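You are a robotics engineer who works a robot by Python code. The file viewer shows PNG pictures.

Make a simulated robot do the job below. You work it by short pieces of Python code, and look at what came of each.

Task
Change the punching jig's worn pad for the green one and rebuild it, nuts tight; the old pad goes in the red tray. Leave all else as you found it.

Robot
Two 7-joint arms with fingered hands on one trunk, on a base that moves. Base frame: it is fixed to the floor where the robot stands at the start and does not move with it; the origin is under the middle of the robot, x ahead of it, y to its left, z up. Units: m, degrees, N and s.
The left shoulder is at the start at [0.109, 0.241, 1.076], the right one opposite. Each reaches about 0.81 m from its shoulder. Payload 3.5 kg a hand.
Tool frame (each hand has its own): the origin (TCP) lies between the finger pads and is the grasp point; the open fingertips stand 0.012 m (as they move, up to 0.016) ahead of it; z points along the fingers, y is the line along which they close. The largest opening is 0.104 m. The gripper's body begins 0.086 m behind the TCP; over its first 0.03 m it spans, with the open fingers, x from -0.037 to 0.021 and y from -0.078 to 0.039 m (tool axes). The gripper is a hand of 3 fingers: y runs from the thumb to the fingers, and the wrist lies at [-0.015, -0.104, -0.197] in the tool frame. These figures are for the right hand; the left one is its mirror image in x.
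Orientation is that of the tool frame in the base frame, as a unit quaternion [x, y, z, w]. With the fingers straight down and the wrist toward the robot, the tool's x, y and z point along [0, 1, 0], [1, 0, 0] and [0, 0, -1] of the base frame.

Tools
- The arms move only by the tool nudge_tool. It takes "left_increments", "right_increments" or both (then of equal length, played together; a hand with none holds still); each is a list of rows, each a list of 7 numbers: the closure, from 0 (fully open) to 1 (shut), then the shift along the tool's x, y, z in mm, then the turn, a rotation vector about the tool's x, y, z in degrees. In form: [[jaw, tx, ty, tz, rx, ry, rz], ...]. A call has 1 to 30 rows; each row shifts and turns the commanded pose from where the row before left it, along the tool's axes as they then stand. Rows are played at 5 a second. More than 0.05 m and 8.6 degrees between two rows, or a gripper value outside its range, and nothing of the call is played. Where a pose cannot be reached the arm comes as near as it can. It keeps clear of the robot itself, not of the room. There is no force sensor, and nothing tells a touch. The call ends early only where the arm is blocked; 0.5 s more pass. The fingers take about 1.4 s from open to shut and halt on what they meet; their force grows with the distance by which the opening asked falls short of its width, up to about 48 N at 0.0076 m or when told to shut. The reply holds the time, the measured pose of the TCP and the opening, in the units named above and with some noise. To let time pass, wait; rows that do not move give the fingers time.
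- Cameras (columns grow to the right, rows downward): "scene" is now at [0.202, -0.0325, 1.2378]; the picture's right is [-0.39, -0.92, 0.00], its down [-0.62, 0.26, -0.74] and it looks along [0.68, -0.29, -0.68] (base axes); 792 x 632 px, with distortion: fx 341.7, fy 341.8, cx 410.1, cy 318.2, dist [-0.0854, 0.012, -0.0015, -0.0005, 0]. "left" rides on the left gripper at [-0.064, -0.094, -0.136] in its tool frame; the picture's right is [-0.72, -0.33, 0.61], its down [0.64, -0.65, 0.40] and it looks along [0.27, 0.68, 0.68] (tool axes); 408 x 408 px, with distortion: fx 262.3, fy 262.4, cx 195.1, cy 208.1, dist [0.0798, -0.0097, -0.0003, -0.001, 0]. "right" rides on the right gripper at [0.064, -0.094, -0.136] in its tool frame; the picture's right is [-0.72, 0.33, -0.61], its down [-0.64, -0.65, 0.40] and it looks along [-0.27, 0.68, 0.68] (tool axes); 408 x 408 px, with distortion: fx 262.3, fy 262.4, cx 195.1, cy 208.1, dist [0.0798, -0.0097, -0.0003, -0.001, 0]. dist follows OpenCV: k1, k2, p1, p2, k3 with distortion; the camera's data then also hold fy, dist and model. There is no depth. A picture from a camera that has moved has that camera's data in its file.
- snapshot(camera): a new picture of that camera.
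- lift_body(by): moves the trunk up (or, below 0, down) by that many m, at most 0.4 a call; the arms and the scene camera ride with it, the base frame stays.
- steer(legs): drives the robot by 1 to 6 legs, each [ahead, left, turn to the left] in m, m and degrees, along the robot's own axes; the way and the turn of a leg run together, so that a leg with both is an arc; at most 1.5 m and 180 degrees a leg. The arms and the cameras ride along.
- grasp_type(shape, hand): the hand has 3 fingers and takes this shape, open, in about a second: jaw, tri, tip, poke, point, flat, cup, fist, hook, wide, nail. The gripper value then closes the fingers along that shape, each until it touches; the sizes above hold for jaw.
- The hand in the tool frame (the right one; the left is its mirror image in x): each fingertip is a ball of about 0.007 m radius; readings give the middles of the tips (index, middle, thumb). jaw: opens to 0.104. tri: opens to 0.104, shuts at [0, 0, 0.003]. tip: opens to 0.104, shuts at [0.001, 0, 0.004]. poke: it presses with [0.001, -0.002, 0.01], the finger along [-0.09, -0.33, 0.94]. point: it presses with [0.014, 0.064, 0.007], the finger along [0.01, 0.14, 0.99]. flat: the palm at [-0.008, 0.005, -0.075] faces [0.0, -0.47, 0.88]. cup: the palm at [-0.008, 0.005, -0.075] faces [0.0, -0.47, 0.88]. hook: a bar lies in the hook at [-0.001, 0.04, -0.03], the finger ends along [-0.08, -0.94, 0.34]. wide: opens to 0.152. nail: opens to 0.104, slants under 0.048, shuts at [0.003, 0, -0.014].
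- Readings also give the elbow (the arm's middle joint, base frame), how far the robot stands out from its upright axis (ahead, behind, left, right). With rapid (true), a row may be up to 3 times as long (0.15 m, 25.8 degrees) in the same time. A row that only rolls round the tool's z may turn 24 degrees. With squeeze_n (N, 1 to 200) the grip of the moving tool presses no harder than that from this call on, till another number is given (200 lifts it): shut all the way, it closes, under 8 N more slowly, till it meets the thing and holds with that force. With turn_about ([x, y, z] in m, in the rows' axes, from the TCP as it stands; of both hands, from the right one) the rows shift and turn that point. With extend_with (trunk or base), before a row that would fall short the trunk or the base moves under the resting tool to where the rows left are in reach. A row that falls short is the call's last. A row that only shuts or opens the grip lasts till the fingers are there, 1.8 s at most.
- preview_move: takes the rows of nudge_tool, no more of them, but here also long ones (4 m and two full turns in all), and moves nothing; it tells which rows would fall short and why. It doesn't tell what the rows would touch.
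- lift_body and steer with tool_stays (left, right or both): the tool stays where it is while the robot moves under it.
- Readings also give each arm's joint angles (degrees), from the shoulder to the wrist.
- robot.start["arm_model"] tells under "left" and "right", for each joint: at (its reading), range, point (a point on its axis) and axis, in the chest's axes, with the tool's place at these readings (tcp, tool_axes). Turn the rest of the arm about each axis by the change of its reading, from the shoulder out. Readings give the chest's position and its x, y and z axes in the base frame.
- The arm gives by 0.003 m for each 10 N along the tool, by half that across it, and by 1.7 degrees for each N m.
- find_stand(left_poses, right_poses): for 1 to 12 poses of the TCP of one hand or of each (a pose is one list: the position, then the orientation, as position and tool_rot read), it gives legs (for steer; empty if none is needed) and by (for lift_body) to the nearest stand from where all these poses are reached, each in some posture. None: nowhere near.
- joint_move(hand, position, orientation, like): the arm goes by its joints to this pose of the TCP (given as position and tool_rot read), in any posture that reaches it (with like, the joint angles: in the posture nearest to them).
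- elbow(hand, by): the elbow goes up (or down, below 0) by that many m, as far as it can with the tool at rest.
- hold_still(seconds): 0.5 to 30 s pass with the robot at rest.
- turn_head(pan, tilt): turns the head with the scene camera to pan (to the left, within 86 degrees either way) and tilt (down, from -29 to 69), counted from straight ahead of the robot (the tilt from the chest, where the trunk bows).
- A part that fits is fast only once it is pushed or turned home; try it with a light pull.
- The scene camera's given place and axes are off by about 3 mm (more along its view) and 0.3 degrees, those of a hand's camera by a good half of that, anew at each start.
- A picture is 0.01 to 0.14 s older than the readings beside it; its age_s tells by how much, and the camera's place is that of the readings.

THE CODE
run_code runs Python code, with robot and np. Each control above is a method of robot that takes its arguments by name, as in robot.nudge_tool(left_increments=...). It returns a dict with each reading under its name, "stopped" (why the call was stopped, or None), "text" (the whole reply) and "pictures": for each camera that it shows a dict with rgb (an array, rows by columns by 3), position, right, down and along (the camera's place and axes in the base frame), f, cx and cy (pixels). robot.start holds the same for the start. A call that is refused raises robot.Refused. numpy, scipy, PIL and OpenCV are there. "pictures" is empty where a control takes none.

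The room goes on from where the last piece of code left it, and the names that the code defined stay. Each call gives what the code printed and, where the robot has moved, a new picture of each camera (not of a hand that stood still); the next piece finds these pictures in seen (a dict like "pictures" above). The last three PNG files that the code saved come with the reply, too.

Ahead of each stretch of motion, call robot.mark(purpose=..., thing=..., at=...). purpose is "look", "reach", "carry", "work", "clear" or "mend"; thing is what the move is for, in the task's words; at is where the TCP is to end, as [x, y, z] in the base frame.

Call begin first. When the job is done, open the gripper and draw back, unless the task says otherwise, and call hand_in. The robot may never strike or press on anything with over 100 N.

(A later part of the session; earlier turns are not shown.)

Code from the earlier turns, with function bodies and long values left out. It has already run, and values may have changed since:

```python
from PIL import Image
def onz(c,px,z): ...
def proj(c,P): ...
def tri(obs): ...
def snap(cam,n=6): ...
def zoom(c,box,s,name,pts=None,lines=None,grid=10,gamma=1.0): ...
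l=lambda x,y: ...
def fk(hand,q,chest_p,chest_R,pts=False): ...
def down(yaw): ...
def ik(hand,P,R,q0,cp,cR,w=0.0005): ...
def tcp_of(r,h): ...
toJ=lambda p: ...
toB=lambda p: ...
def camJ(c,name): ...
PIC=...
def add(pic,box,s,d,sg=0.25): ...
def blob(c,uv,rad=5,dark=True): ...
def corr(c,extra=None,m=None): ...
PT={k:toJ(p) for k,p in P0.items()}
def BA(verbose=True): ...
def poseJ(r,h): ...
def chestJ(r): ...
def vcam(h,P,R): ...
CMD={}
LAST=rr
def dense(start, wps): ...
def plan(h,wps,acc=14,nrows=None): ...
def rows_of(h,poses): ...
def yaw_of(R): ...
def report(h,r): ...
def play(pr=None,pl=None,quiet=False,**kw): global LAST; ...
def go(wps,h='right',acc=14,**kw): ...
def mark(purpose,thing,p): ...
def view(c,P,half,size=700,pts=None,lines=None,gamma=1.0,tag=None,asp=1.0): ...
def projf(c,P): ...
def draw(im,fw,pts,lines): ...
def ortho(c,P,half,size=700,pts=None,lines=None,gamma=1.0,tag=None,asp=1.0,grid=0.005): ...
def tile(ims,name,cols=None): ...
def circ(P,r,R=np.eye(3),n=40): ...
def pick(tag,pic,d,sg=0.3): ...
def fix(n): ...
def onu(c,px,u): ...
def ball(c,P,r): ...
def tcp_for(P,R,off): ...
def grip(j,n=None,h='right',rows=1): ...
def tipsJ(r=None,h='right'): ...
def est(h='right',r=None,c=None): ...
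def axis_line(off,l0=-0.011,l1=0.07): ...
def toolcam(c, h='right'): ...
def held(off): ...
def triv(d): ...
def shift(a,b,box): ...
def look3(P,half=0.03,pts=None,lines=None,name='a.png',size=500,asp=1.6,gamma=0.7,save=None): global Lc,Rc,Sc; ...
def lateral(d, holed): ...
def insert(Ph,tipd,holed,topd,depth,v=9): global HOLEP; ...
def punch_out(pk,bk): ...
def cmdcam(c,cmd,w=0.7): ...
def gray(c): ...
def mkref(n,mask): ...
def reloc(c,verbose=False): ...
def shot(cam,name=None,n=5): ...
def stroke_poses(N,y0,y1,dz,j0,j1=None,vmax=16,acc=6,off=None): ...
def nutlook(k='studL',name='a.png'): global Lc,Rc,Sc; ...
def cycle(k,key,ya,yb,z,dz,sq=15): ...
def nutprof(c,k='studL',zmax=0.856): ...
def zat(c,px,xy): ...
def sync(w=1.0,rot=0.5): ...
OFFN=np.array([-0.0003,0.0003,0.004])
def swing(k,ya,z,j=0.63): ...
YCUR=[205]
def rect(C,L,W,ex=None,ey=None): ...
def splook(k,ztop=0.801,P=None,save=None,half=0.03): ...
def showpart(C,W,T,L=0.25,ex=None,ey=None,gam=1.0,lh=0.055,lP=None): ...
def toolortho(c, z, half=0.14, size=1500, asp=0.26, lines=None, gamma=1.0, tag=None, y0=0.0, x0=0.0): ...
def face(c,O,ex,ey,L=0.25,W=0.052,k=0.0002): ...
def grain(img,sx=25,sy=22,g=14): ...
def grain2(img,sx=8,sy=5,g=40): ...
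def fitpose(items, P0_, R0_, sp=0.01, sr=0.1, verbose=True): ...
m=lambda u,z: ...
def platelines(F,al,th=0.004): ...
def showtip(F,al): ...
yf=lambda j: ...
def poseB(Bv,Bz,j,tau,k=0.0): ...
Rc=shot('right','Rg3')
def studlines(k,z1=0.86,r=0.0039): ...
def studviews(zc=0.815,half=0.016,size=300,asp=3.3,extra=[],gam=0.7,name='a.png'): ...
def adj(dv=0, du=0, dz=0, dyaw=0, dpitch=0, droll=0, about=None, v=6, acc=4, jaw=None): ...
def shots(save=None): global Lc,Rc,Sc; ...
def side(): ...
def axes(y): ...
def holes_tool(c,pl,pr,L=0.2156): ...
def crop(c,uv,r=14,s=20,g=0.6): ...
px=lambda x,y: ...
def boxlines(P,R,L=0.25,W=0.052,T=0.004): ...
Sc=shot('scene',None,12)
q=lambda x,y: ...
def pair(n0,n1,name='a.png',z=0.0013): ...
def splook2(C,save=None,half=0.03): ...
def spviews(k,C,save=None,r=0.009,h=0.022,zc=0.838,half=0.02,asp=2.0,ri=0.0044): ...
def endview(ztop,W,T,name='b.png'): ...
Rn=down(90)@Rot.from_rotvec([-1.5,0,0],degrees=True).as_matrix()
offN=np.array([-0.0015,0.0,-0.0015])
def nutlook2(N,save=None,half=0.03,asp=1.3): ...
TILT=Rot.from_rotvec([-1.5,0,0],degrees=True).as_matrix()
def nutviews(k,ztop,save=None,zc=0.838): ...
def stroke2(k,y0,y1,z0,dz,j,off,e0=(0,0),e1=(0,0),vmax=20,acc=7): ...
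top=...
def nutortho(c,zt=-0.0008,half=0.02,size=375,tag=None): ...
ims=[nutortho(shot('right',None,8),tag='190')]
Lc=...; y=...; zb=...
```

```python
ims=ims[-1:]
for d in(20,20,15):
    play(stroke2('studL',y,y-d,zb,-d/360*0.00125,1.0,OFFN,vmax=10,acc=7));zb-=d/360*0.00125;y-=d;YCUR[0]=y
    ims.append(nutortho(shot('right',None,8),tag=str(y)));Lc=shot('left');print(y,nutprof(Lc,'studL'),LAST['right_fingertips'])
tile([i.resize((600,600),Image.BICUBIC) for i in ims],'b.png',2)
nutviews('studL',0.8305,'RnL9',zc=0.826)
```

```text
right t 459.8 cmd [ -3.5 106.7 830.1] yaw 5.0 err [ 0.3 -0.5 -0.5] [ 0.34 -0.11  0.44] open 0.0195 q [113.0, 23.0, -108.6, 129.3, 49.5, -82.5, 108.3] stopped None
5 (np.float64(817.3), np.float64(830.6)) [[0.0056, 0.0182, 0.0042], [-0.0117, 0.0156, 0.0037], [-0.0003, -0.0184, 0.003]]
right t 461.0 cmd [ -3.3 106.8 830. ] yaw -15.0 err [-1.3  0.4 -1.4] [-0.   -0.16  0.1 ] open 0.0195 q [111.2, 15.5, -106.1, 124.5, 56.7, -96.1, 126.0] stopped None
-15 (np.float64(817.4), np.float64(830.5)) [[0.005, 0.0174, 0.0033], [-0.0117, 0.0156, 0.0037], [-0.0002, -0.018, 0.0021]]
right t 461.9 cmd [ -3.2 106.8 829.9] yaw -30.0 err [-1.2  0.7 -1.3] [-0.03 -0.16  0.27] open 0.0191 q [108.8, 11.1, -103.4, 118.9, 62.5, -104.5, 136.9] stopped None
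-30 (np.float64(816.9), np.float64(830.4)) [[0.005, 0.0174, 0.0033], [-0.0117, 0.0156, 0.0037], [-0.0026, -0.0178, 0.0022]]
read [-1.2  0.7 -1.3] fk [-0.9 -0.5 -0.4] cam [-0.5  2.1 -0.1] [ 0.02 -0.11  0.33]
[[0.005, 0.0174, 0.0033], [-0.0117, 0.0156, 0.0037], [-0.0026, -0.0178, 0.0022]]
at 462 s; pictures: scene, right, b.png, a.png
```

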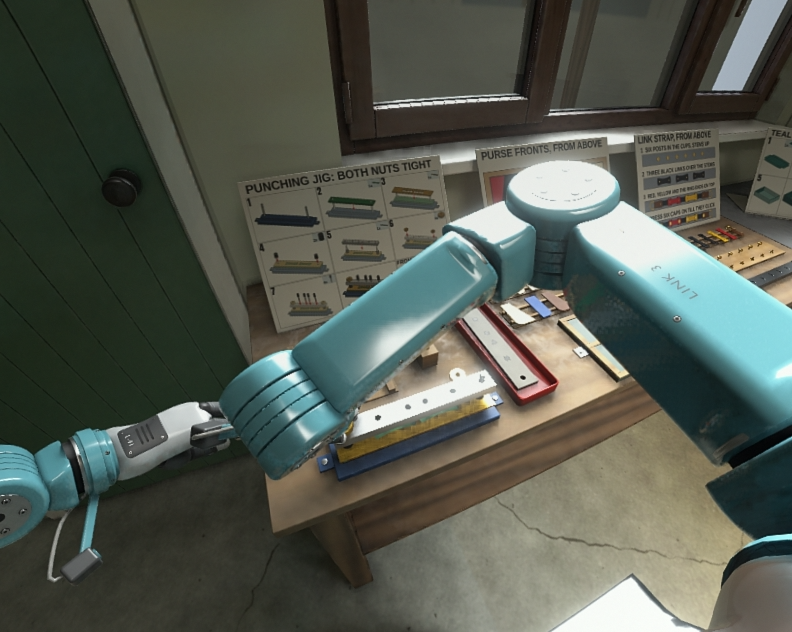

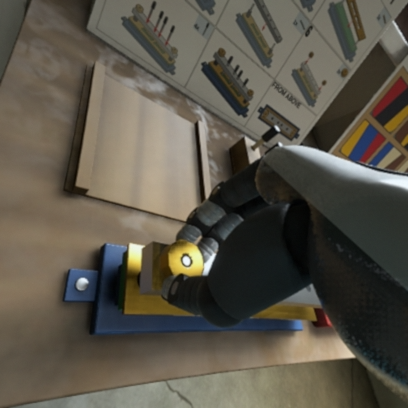

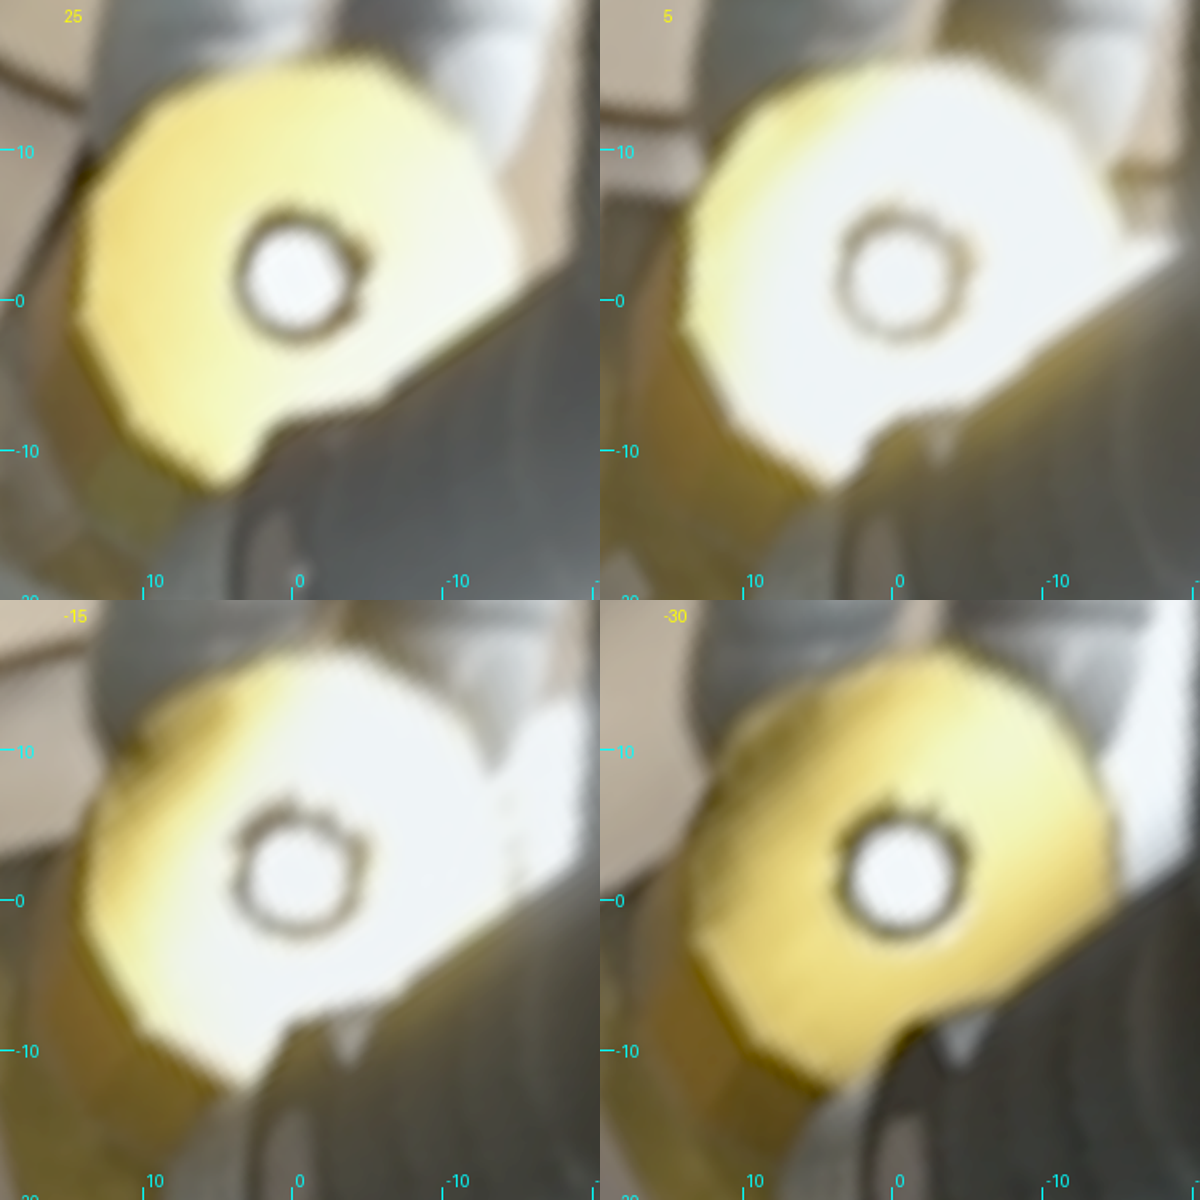

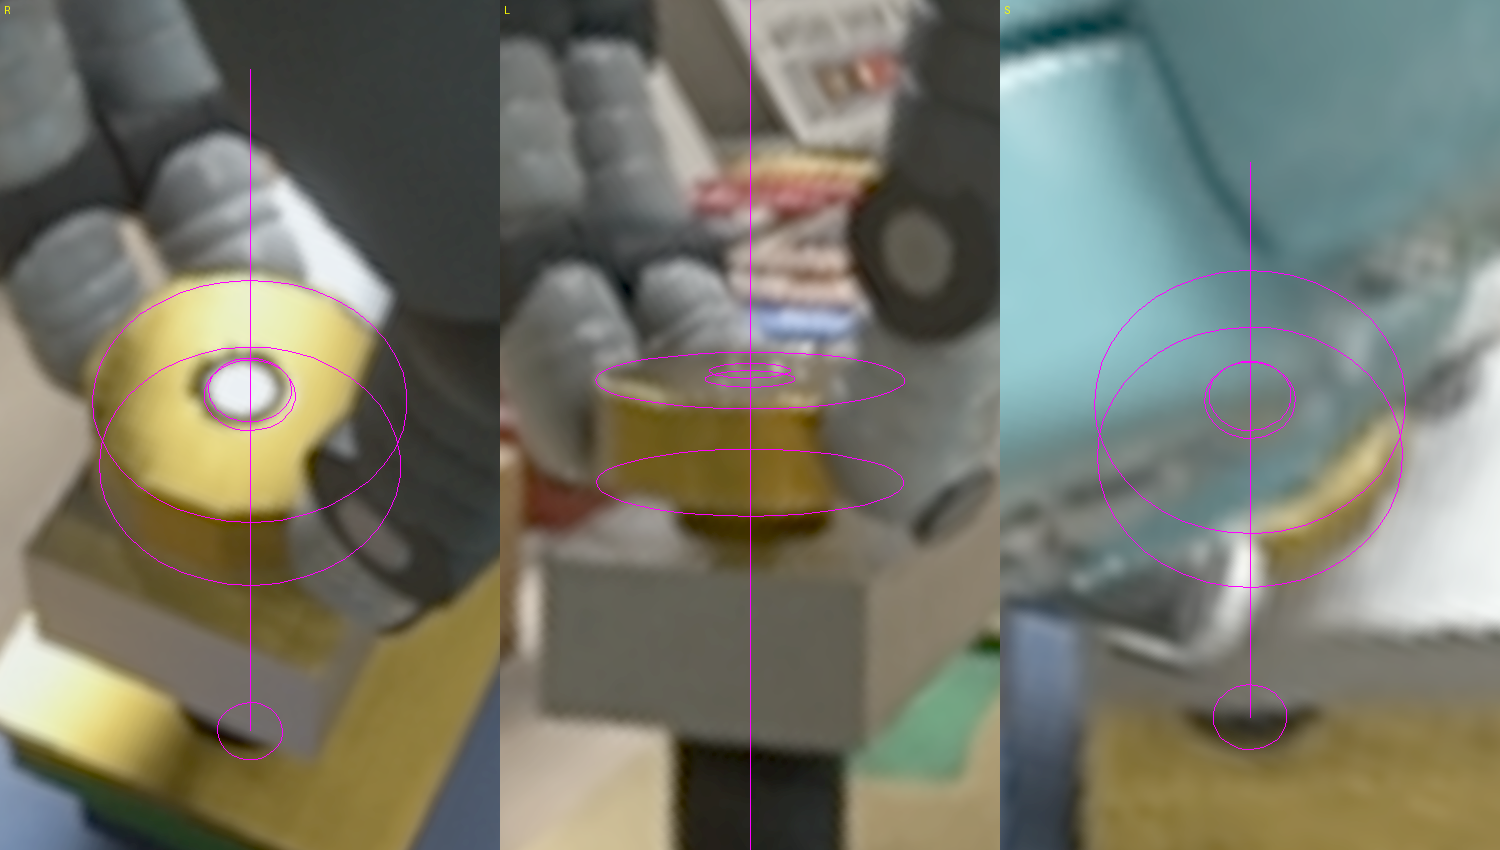

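```python
zb=0.8304-0.0044
swing('studL',60,zb);y=60
grip(1.0,30)
ims=[nutortho(shot('right',None,8),tag=str(y))]
for d in(15,12,12):
    play(stroke2('studL',y,y-d,zb,0,1.0,OFFN,vmax=8,acc=7));y-=d;YCUR[0]=y
    ims.append(nutortho(shot('right',None,8),tag=str(y)));Lc=shot('left');print(y,nutprof(Lc,'studL'),LAST['right_fingertips'])
tile([i.resize((600,600),Image.BICUBIC) for i in ims],'b.png',2)
nutviews('studL',0.8304,'RnL10',zc=0.826)
```

```text
right t 464.8 cmd [ -3.5 106.3 830. ] yaw 60.0 err [-0.3 -0.9 -2. ] [-0.11  0.02  0.13] open 0.0389 q [121.3, 34.8, -120.1, 123.2, 64.9, -34.2, 42.0] stopped None
right t 466.1 cmd [ -3.5 106.3 830. ] yaw 60.0 err [-0.7 -0.4 -1.9] [0.02 0.11 0.02] open 0.0225 q [121.2, 34.8, -120.0, 123.3, 64.8, -34.3, 42.3] stopped None
tips [[0.0063, 0.0187, 0.0045], [-0.012, 0.0163, 0.0036], [-0.0009, -0.0181, 0.0019]]
right t 467.4 cmd [ -3.6 106.4 830. ] yaw 45.0 err [ 0.4  0.8 -0. ] [0.14 0.08 0.39] open 0.0185 q [116.7, 34.6, -114.6, 127.3, 52.5, -47.8, 64.6] stopped None
45 (np.float64(817.8), np.float64(830.4)) [[0.0049, 0.0181, 0.0038], [-0.0092, 0.0164, 0.0044], [-0.0031, -0.0177, 0.0016]]
right t 468.4 cmd [ -3.5 106.5 830. ] yaw 33.0 err [0.9 0.3 0.1] [0.51 0.03 0.36] open 0.018 q [115.8, 32.4, -112.5, 129.9, 48.0, -58.7, 80.0] stopped None
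33 (np.float64(817.8), np.float64(830.4)) [[0.0038, 0.0169, 0.0039], [-0.0092, 0.0164, 0.0044], [-0.0039, -0.0179, 0.0025]]
right t 469.4 cmd [ -3.5 106.6 830. ] yaw 21.0 err [ 1.  -0.7 -0.2] [-0.01 -0.26  0.58] open 0.0181 q [114.1, 28.9, -110.4, 130.7, 46.8, -69.9, 92.4] stopped None
21 (np.float64(816.9), np.float64(830.5)) [[0.0045, 0.0185, 0.0038], [-0.0092, 0.0164, 0.0044], [-0.0034, -0.0183, 0.0023]]
read [ 1.  -0.7 -0.2] fk [-0.7 -0.3 -0.9] cam [-1.2 -1.3 -1.1] [ 0.14 -0.2   0.58]
[[0.0045, 0.0185, 0.0038], [-0.0092, 0.0164, 0.0044], [-0.0034, -0.0183, 0.0023]]
at 469 s; pictures: scene, right, b.png, a.png
```

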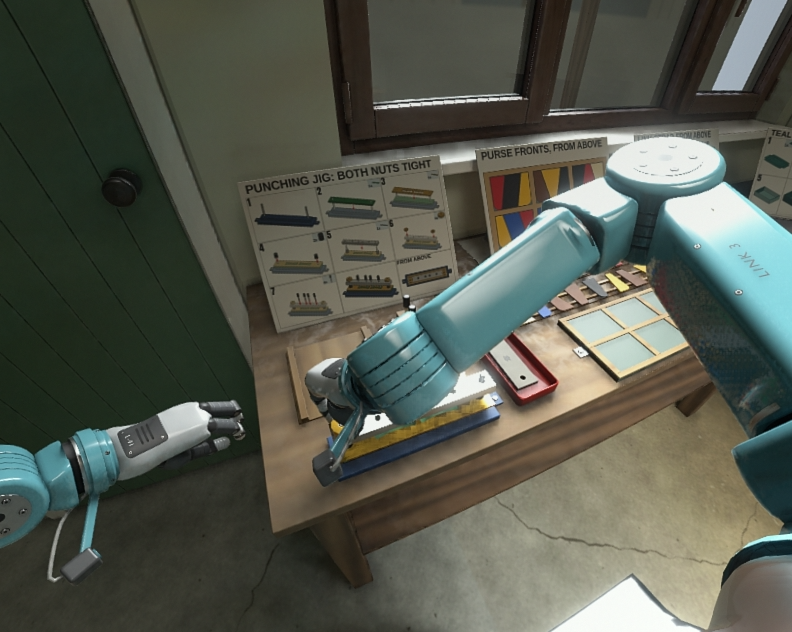

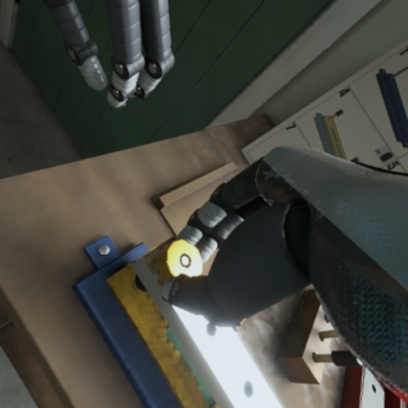

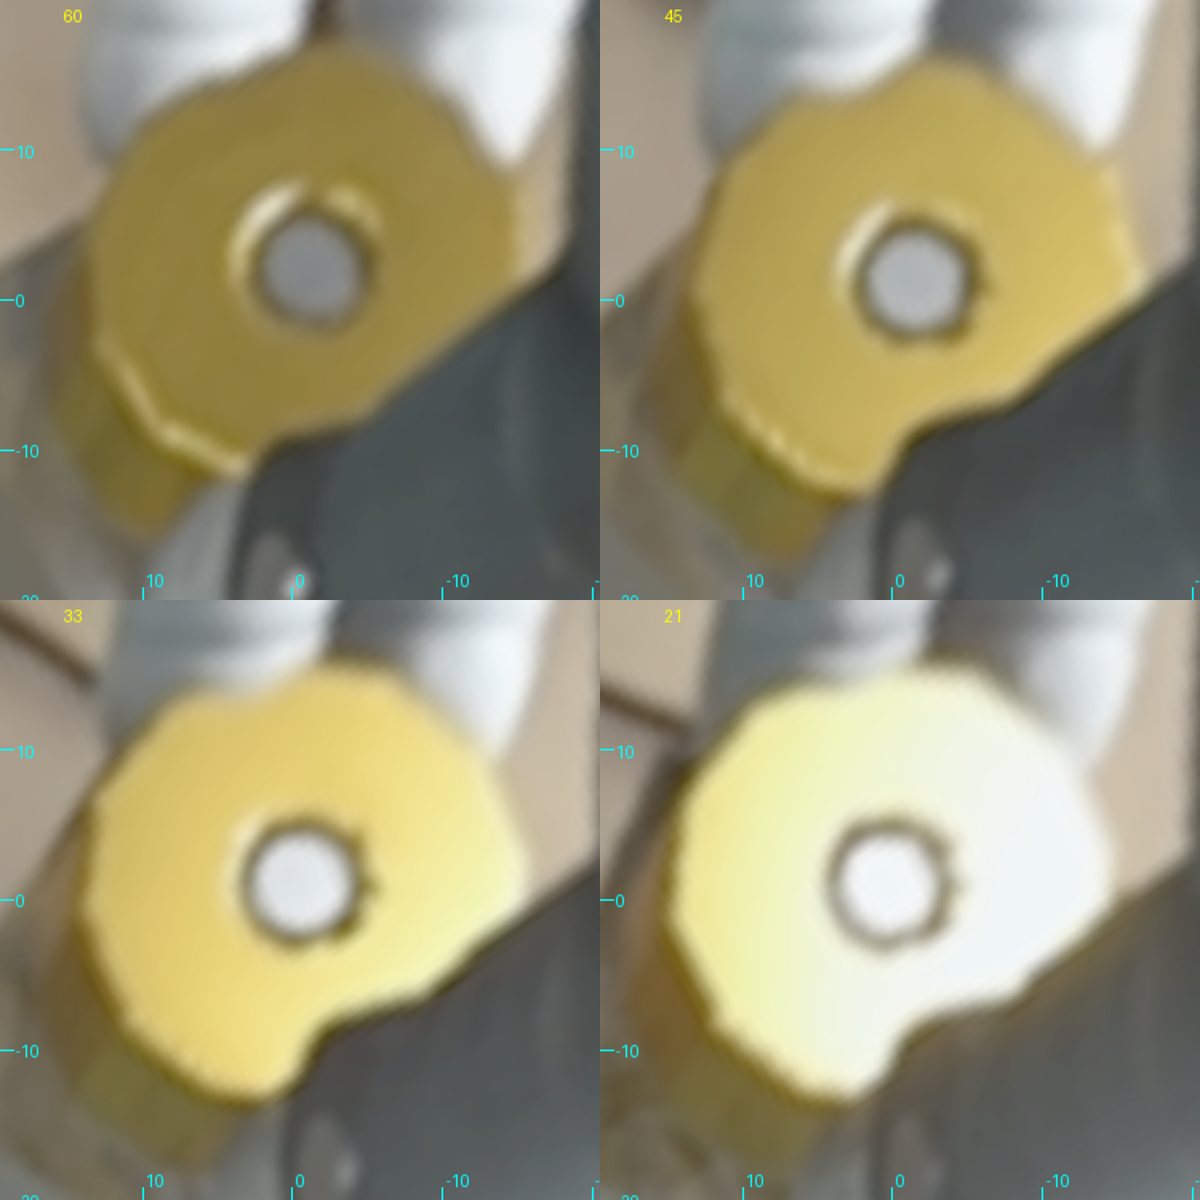

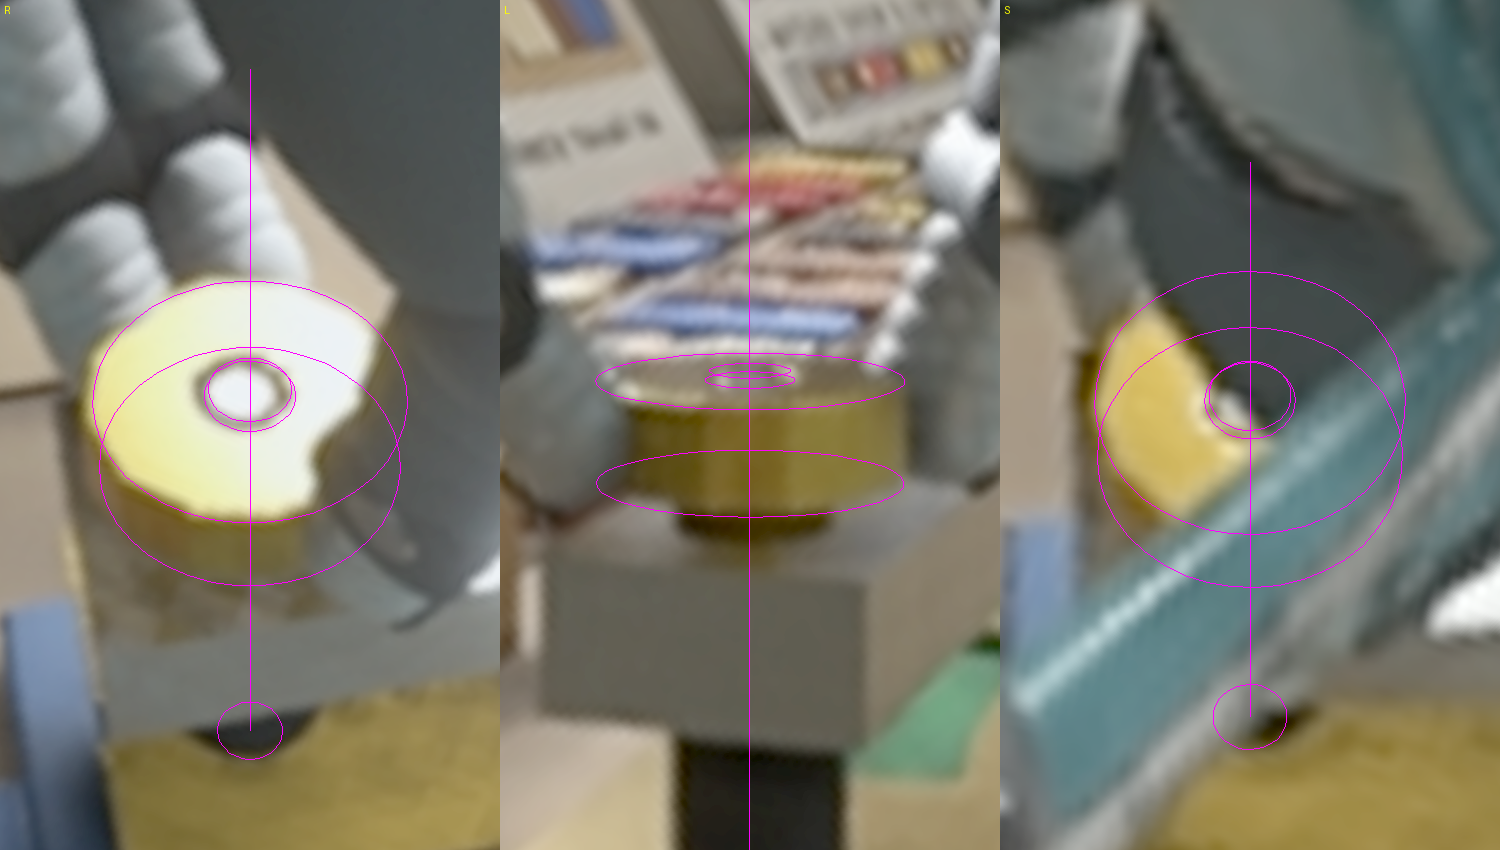

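```python
ims=ims[-1:]
for d in(13,13,13):
    play(stroke2('studL',y,y-d,zb,0,1.0,OFFN,vmax=8,acc=7));y-=d;YCUR[0]=y
    ims.append(nutortho(shot('right',None,8),tag=str(y)));Lc=shot('left');print(y,nutprof(Lc,'studL'),LAST['right_fingertips'])
tile([i.resize((600,600),Image.BICUBIC) for i in ims],'b.png',2)
nutviews('studL',0.8304,'RnL11',zc=0.826)
```

```text
right t 470.3 cmd [ -3.5 106.6 830. ] yaw 8.0 err [-0.2 -3.  -0.8] [-0.1  -0.35  0.52] open 0.0175 q [112.7, 24.2, -109.0, 129.8, 48.3, -80.6, 105.1] stopped None
8 (np.float64(817.4), np.float64(830.5)) [[0.0049, 0.0187, 0.0034], [-0.0136, 0.013, 0.0027], [-0.0022, -0.0172, 0.0022]]
right t 471.4 cmd [ -3.4 106.7 830. ] yaw -5.0 err [-2.4 -9.6 -1.3] [-0.56 -0.11 -0.81] open 0.0156 q [112.4, 19.7, -107.7, 127.9, 53.1, -90.6, 117.9] stopped None
-5 (np.float64(817.1), np.float64(830.7)) [[0.0121, 0.019, 0.0048], [-0.0117, 0.0065, 0.0007], [0.0001, -0.0163, 0.0017]]
right t 472.5 cmd [ -3.3 106.8 830. ] yaw -18.0 err [-2.2 -7.9 -2.2] [-0.49  0.03 -0.3 ] open 0.0137 q [110.4, 15.3, -105.4, 124.0, 58.0, -98.9, 127.9] stopped None
-18 (np.float64(817.4), np.float64(830.9)) [[0.0092, 0.0181, 0.0036], [-0.0106, 0.0054, 0.0002], [-0.008, -0.0113, 0.0002]]
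read [-2.2 -7.9 -2.2] fk [-2.5 -6.9 -0.4] cam [-1.8 -5.2 -1.2] [-0.57  0.16 -0.3 ]
[[0.0092, 0.0181, 0.0036], [-0.0106, 0.0054, 0.0002], [-0.008, -0.0113, 0.0002]]
at 472 s; pictures: scene, right, b.png, a.png
```

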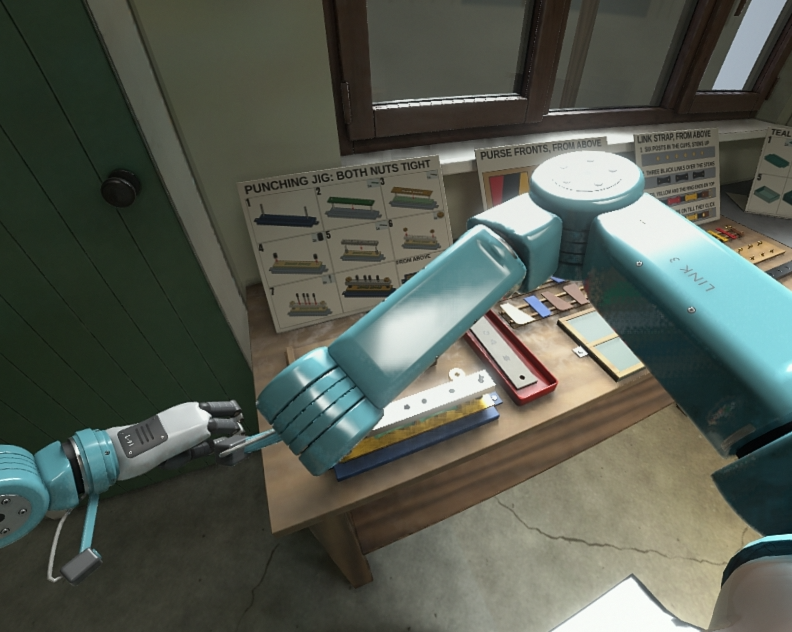

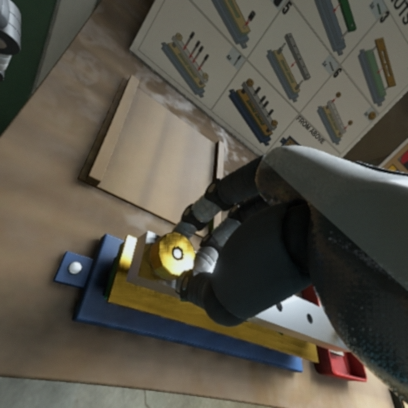

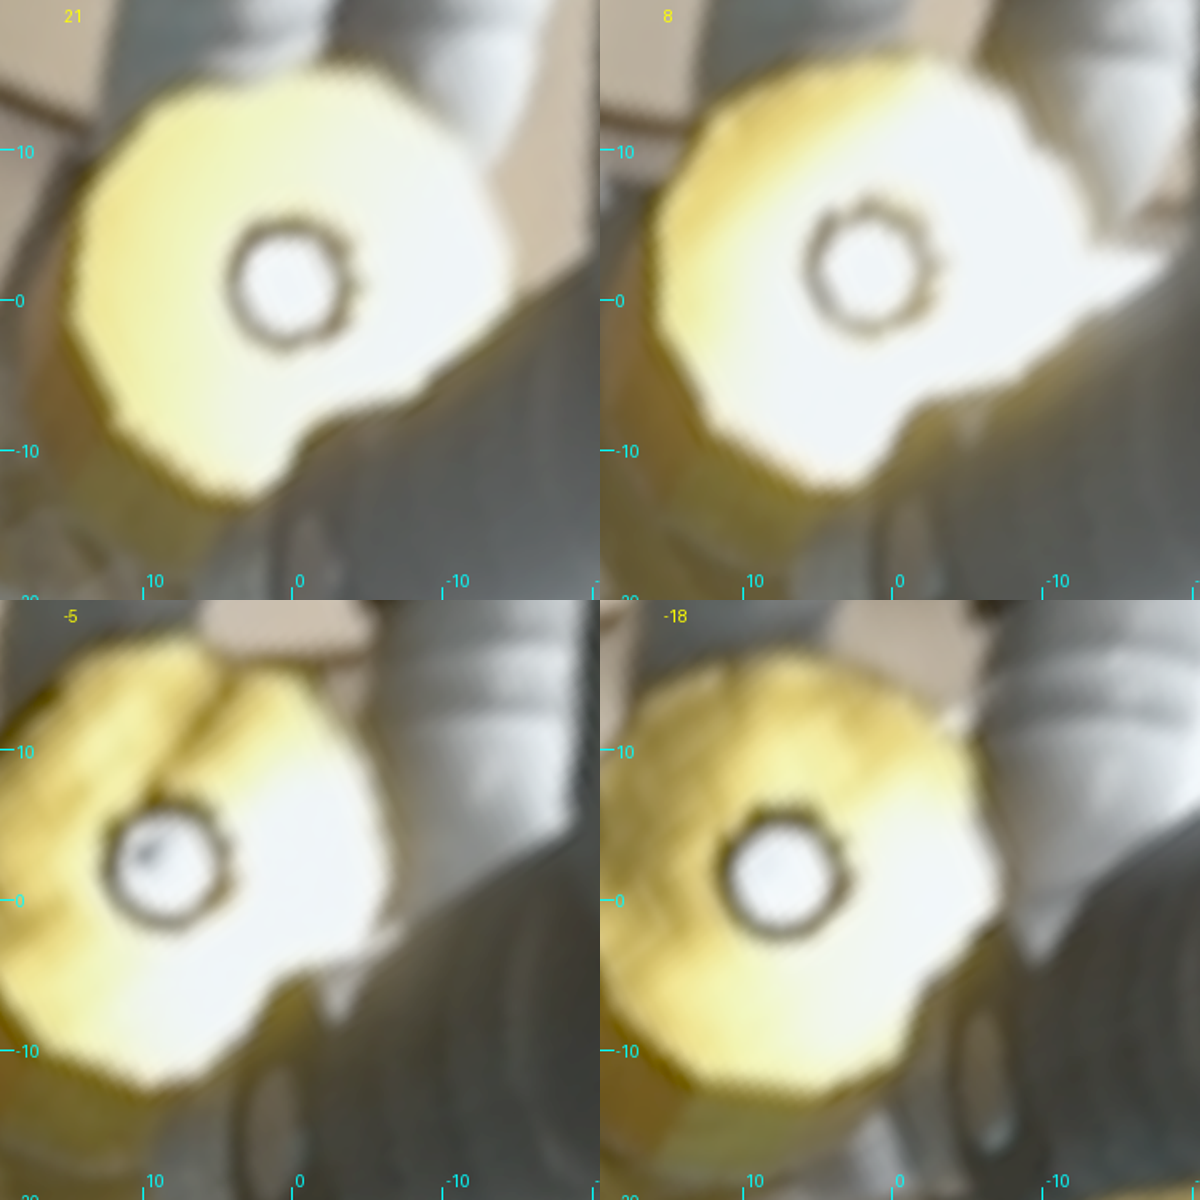

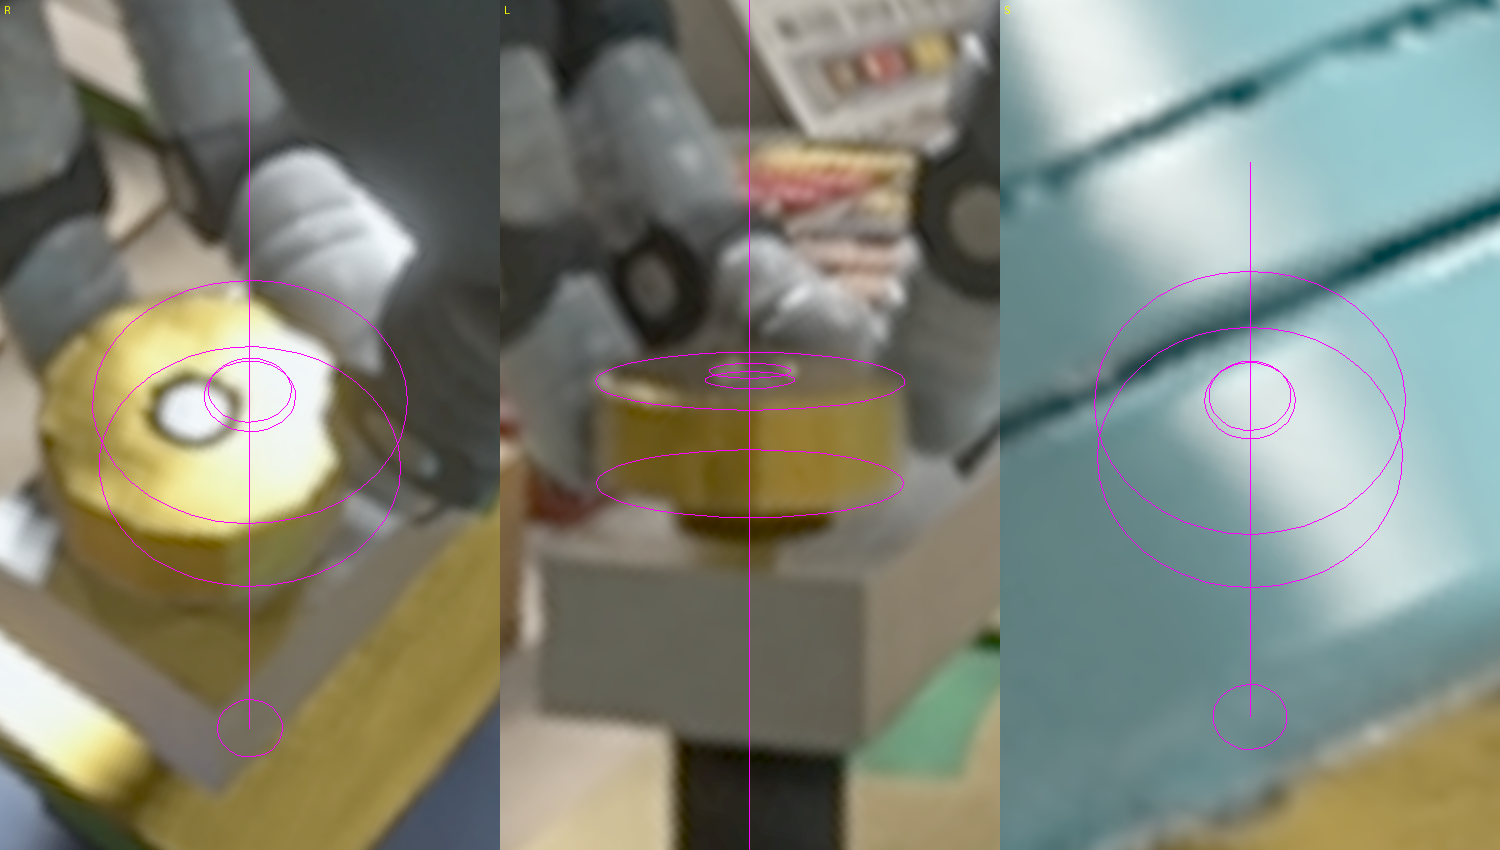

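```python
P,R,_=CMD['right']
mark('clear','left nut',P+[0,0,0.025])
grip(0.58)
Lc=shot('left','LnL_tight',10);print(nutprof(Lc,'studL'))
NR=np.array([0.059,-0.110,0.7552])
G=tcp_for(NR,Rn,offN)
mark('reach','right nut',G)
go([dict(p=P+[0.001,0,0.026],jaw=0.58,v=22,r=0.01),dict(p=np.array([0.055,-0.09,0.858]),R=down(80),jaw=0.6,v=40,r=0.02),dict(p=G+[0,0,0.055],R=Rn,v=28,r=0.01),dict(p=G+[0,0,0.02],jaw=0.6,v=14)],acc=10)
nutlook2(NR,'RnR0')
N=np.r_[PT['studL'][:2],0.8304]
tile([view(c,N-[0,0,0.006],0.024,600,lines=[circ(N,0.0148)],gamma=0.6) for c in(reloc(PIC['LnL_tight']),Lc,Sc)],'b.png');print(nutprof(Lc,'studL'))
```

```text
right t 473.9 cmd [ -3.3 106.8 830. ] yaw -18.0 err [-1.  -1.1  0.6] [-0.09 -0.08  0.27] open 0.0453 q [110.4, 14.8, -105.1, 123.5, 57.9, -98.4, 127.8] stopped None
tips [[0.0063, 0.0293, 0.0038], [-0.0117, 0.0297, 0.0039], [-0.0013, -0.0304, 0.0031]]
(np.float64(817.4), np.float64(830.5))
right t 478.6 cmd [  57.5 -110.   773.7] yaw 90.0 err [-0.5 -0.8 -1.7] [0.08 0.27 0.13] open 0.0427 q [100.9, 58.0, -106.0, 88.5, 128.7, -56.3, -77.7] stopped None
read [-0.5 -0.8 -1.7] fk [-1.3 -0.6 -0.9] cam [-0.6 -1.5 -0.9] [0.03 0.17 0.28]
[[0.007, 0.028, 0.0041], [-0.0111, 0.0282, 0.0038], [-0.0002, -0.0283, 0.003]]
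(np.float64(817.4), np.float64(830.5))
at 479 s; pictures: scene, right, a.png, b.png
```

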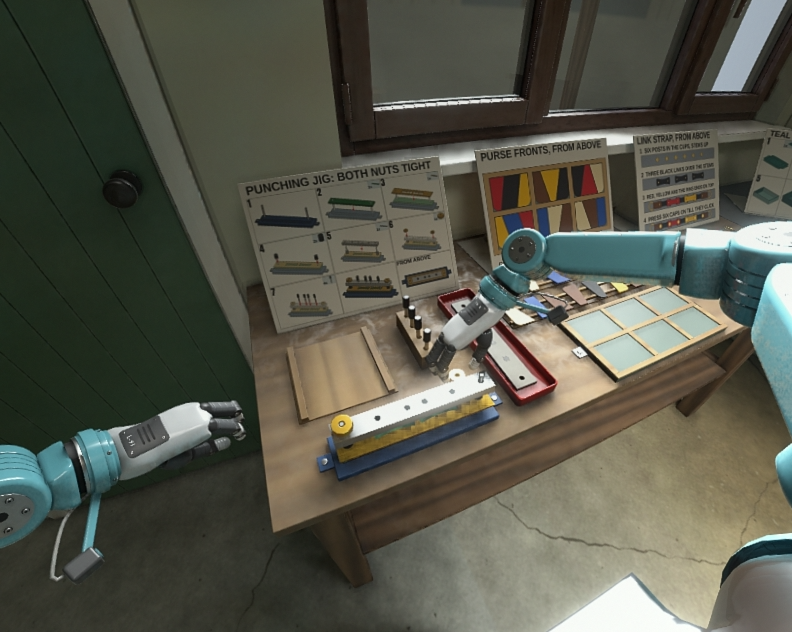

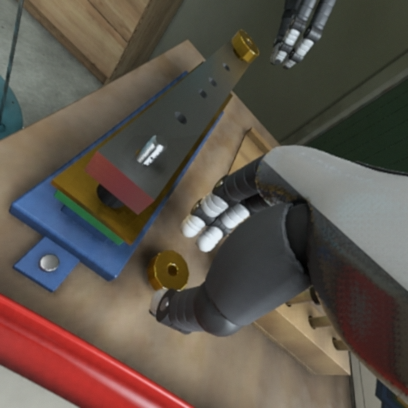

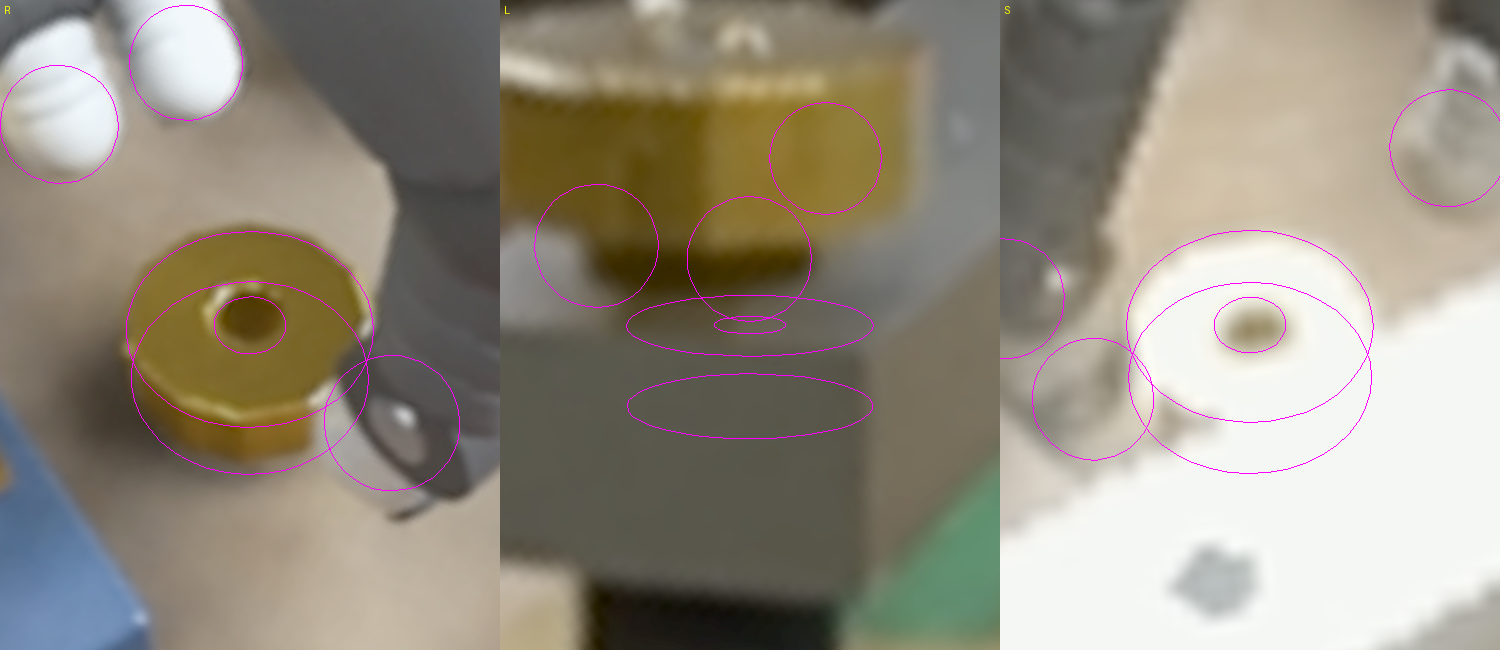

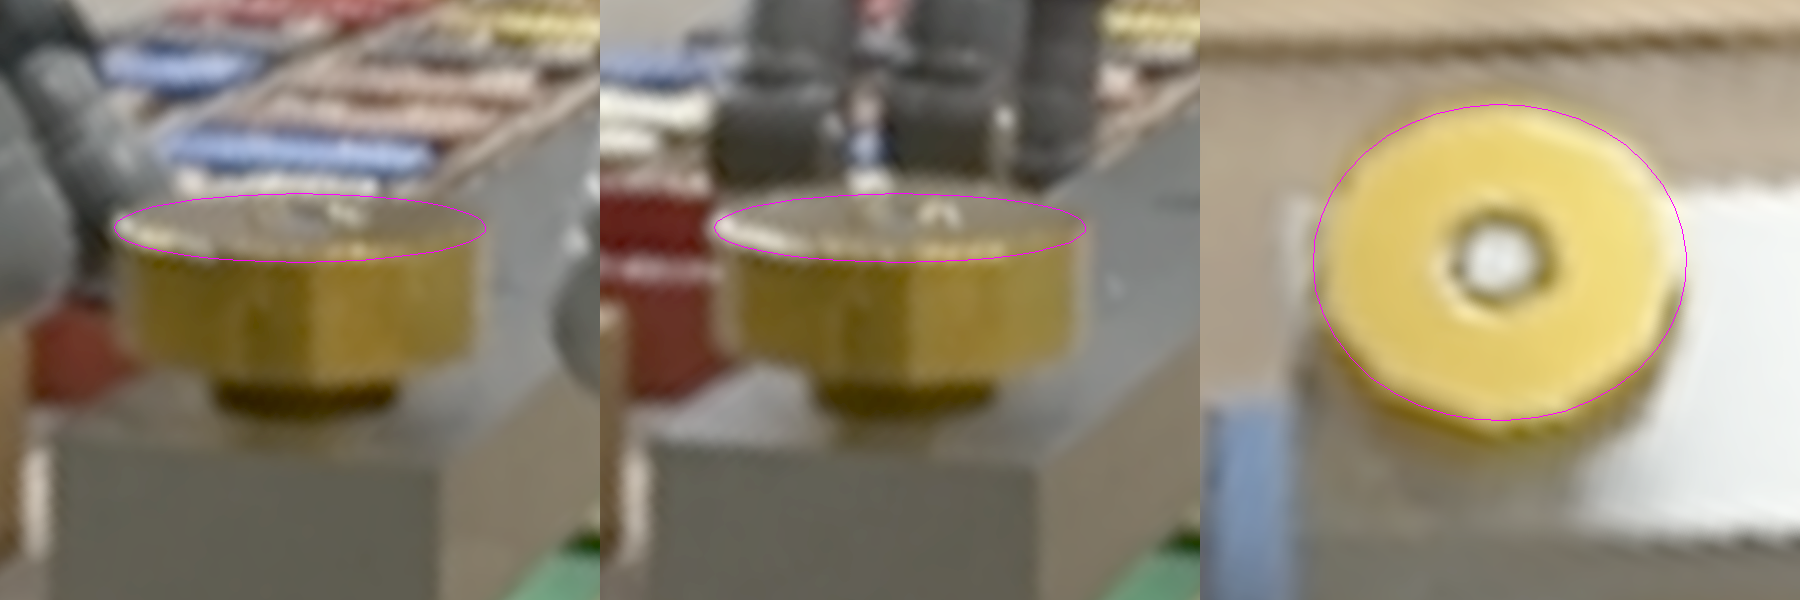

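```python
G2=G+[0.0002,0.0004,0.001]
go([dict(p=G2,jaw=0.64,v=11)],acc=7)
grip(1.0,13,rows=2)
c=shot('right','RnR1')
assert 0.017<LAST['right_opening']<0.032
R200=down(200)@TILT
T=tcp_for(np.r_[PT['studR'][:2],0.852],R200,np.array([-0.0013,-0.0002,-0.0013]))
mark('carry','right nut',T-[0,0,0.016])
go([dict(p=G2+[0,0,0.05],v=25,r=0.015),dict(p=np.array([0.048,-0.110,0.860]),R=down(135)@TILT,v=28,r=0.02),dict(p=T+[0,0,0.009],R=R200,v=22,r=0.005),dict(p=T,v=7)],acc=8)
nutviews('studR',0.852,'RnR2')
print(Rc['position'])
tile([view(c,np.r_[PT['studR'][:2],0.834],0.018,750,asp=1.3,gamma=0.6) for c in(Rc,Lc)],'b.png')
```

```text
right t 479.9 cmd [  57.7 -109.6  754.7] yaw 90.0 err [-1.9 -2.2 -0.5] [0.08 0.27 0.35] open 0.0361 q [98.1, 57.0, -105.6, 87.0, 128.6, -54.9, -79.4] stopped None
right t 481.2 cmd [  57.7 -109.6  754.7] yaw 90.0 err [-2.  -2.1 -0.3] [0.08 0.27 0.13] open 0.0224 q [98.1, 57.1, -105.7, 87.1, 128.6, -54.9, -79.3] stopped None
tips [[0.0056, 0.0166, 0.0037], [-0.0112, 0.0188, 0.0042], [0.0001, -0.0188, 0.0028]]
right t 487.5 cmd [  -5.7 -110.3  850.7] yaw -160.0 err [-1.5 -1.8 -0.1] [ 0.06 -0.11 -0.05] open 0.0212 q [115.8, 38.0, -111.7, 92.8, 118.8, -107.9, -147.4] stopped None
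read [-1.5 -1.8 -0.1] fk [-1.9 -0.5  0.2] cam [ 1.2 -0.   0.5] [-0.    0.02 -0.04]
[[0.0073, 0.0156, 0.0044], [-0.0115, 0.0179, 0.0043], [0.0001, -0.0188, 0.0028]]
[ 0.1067 -0.137   0.9846]
at 487 s; pictures: scene, right, a.png, b.png
```

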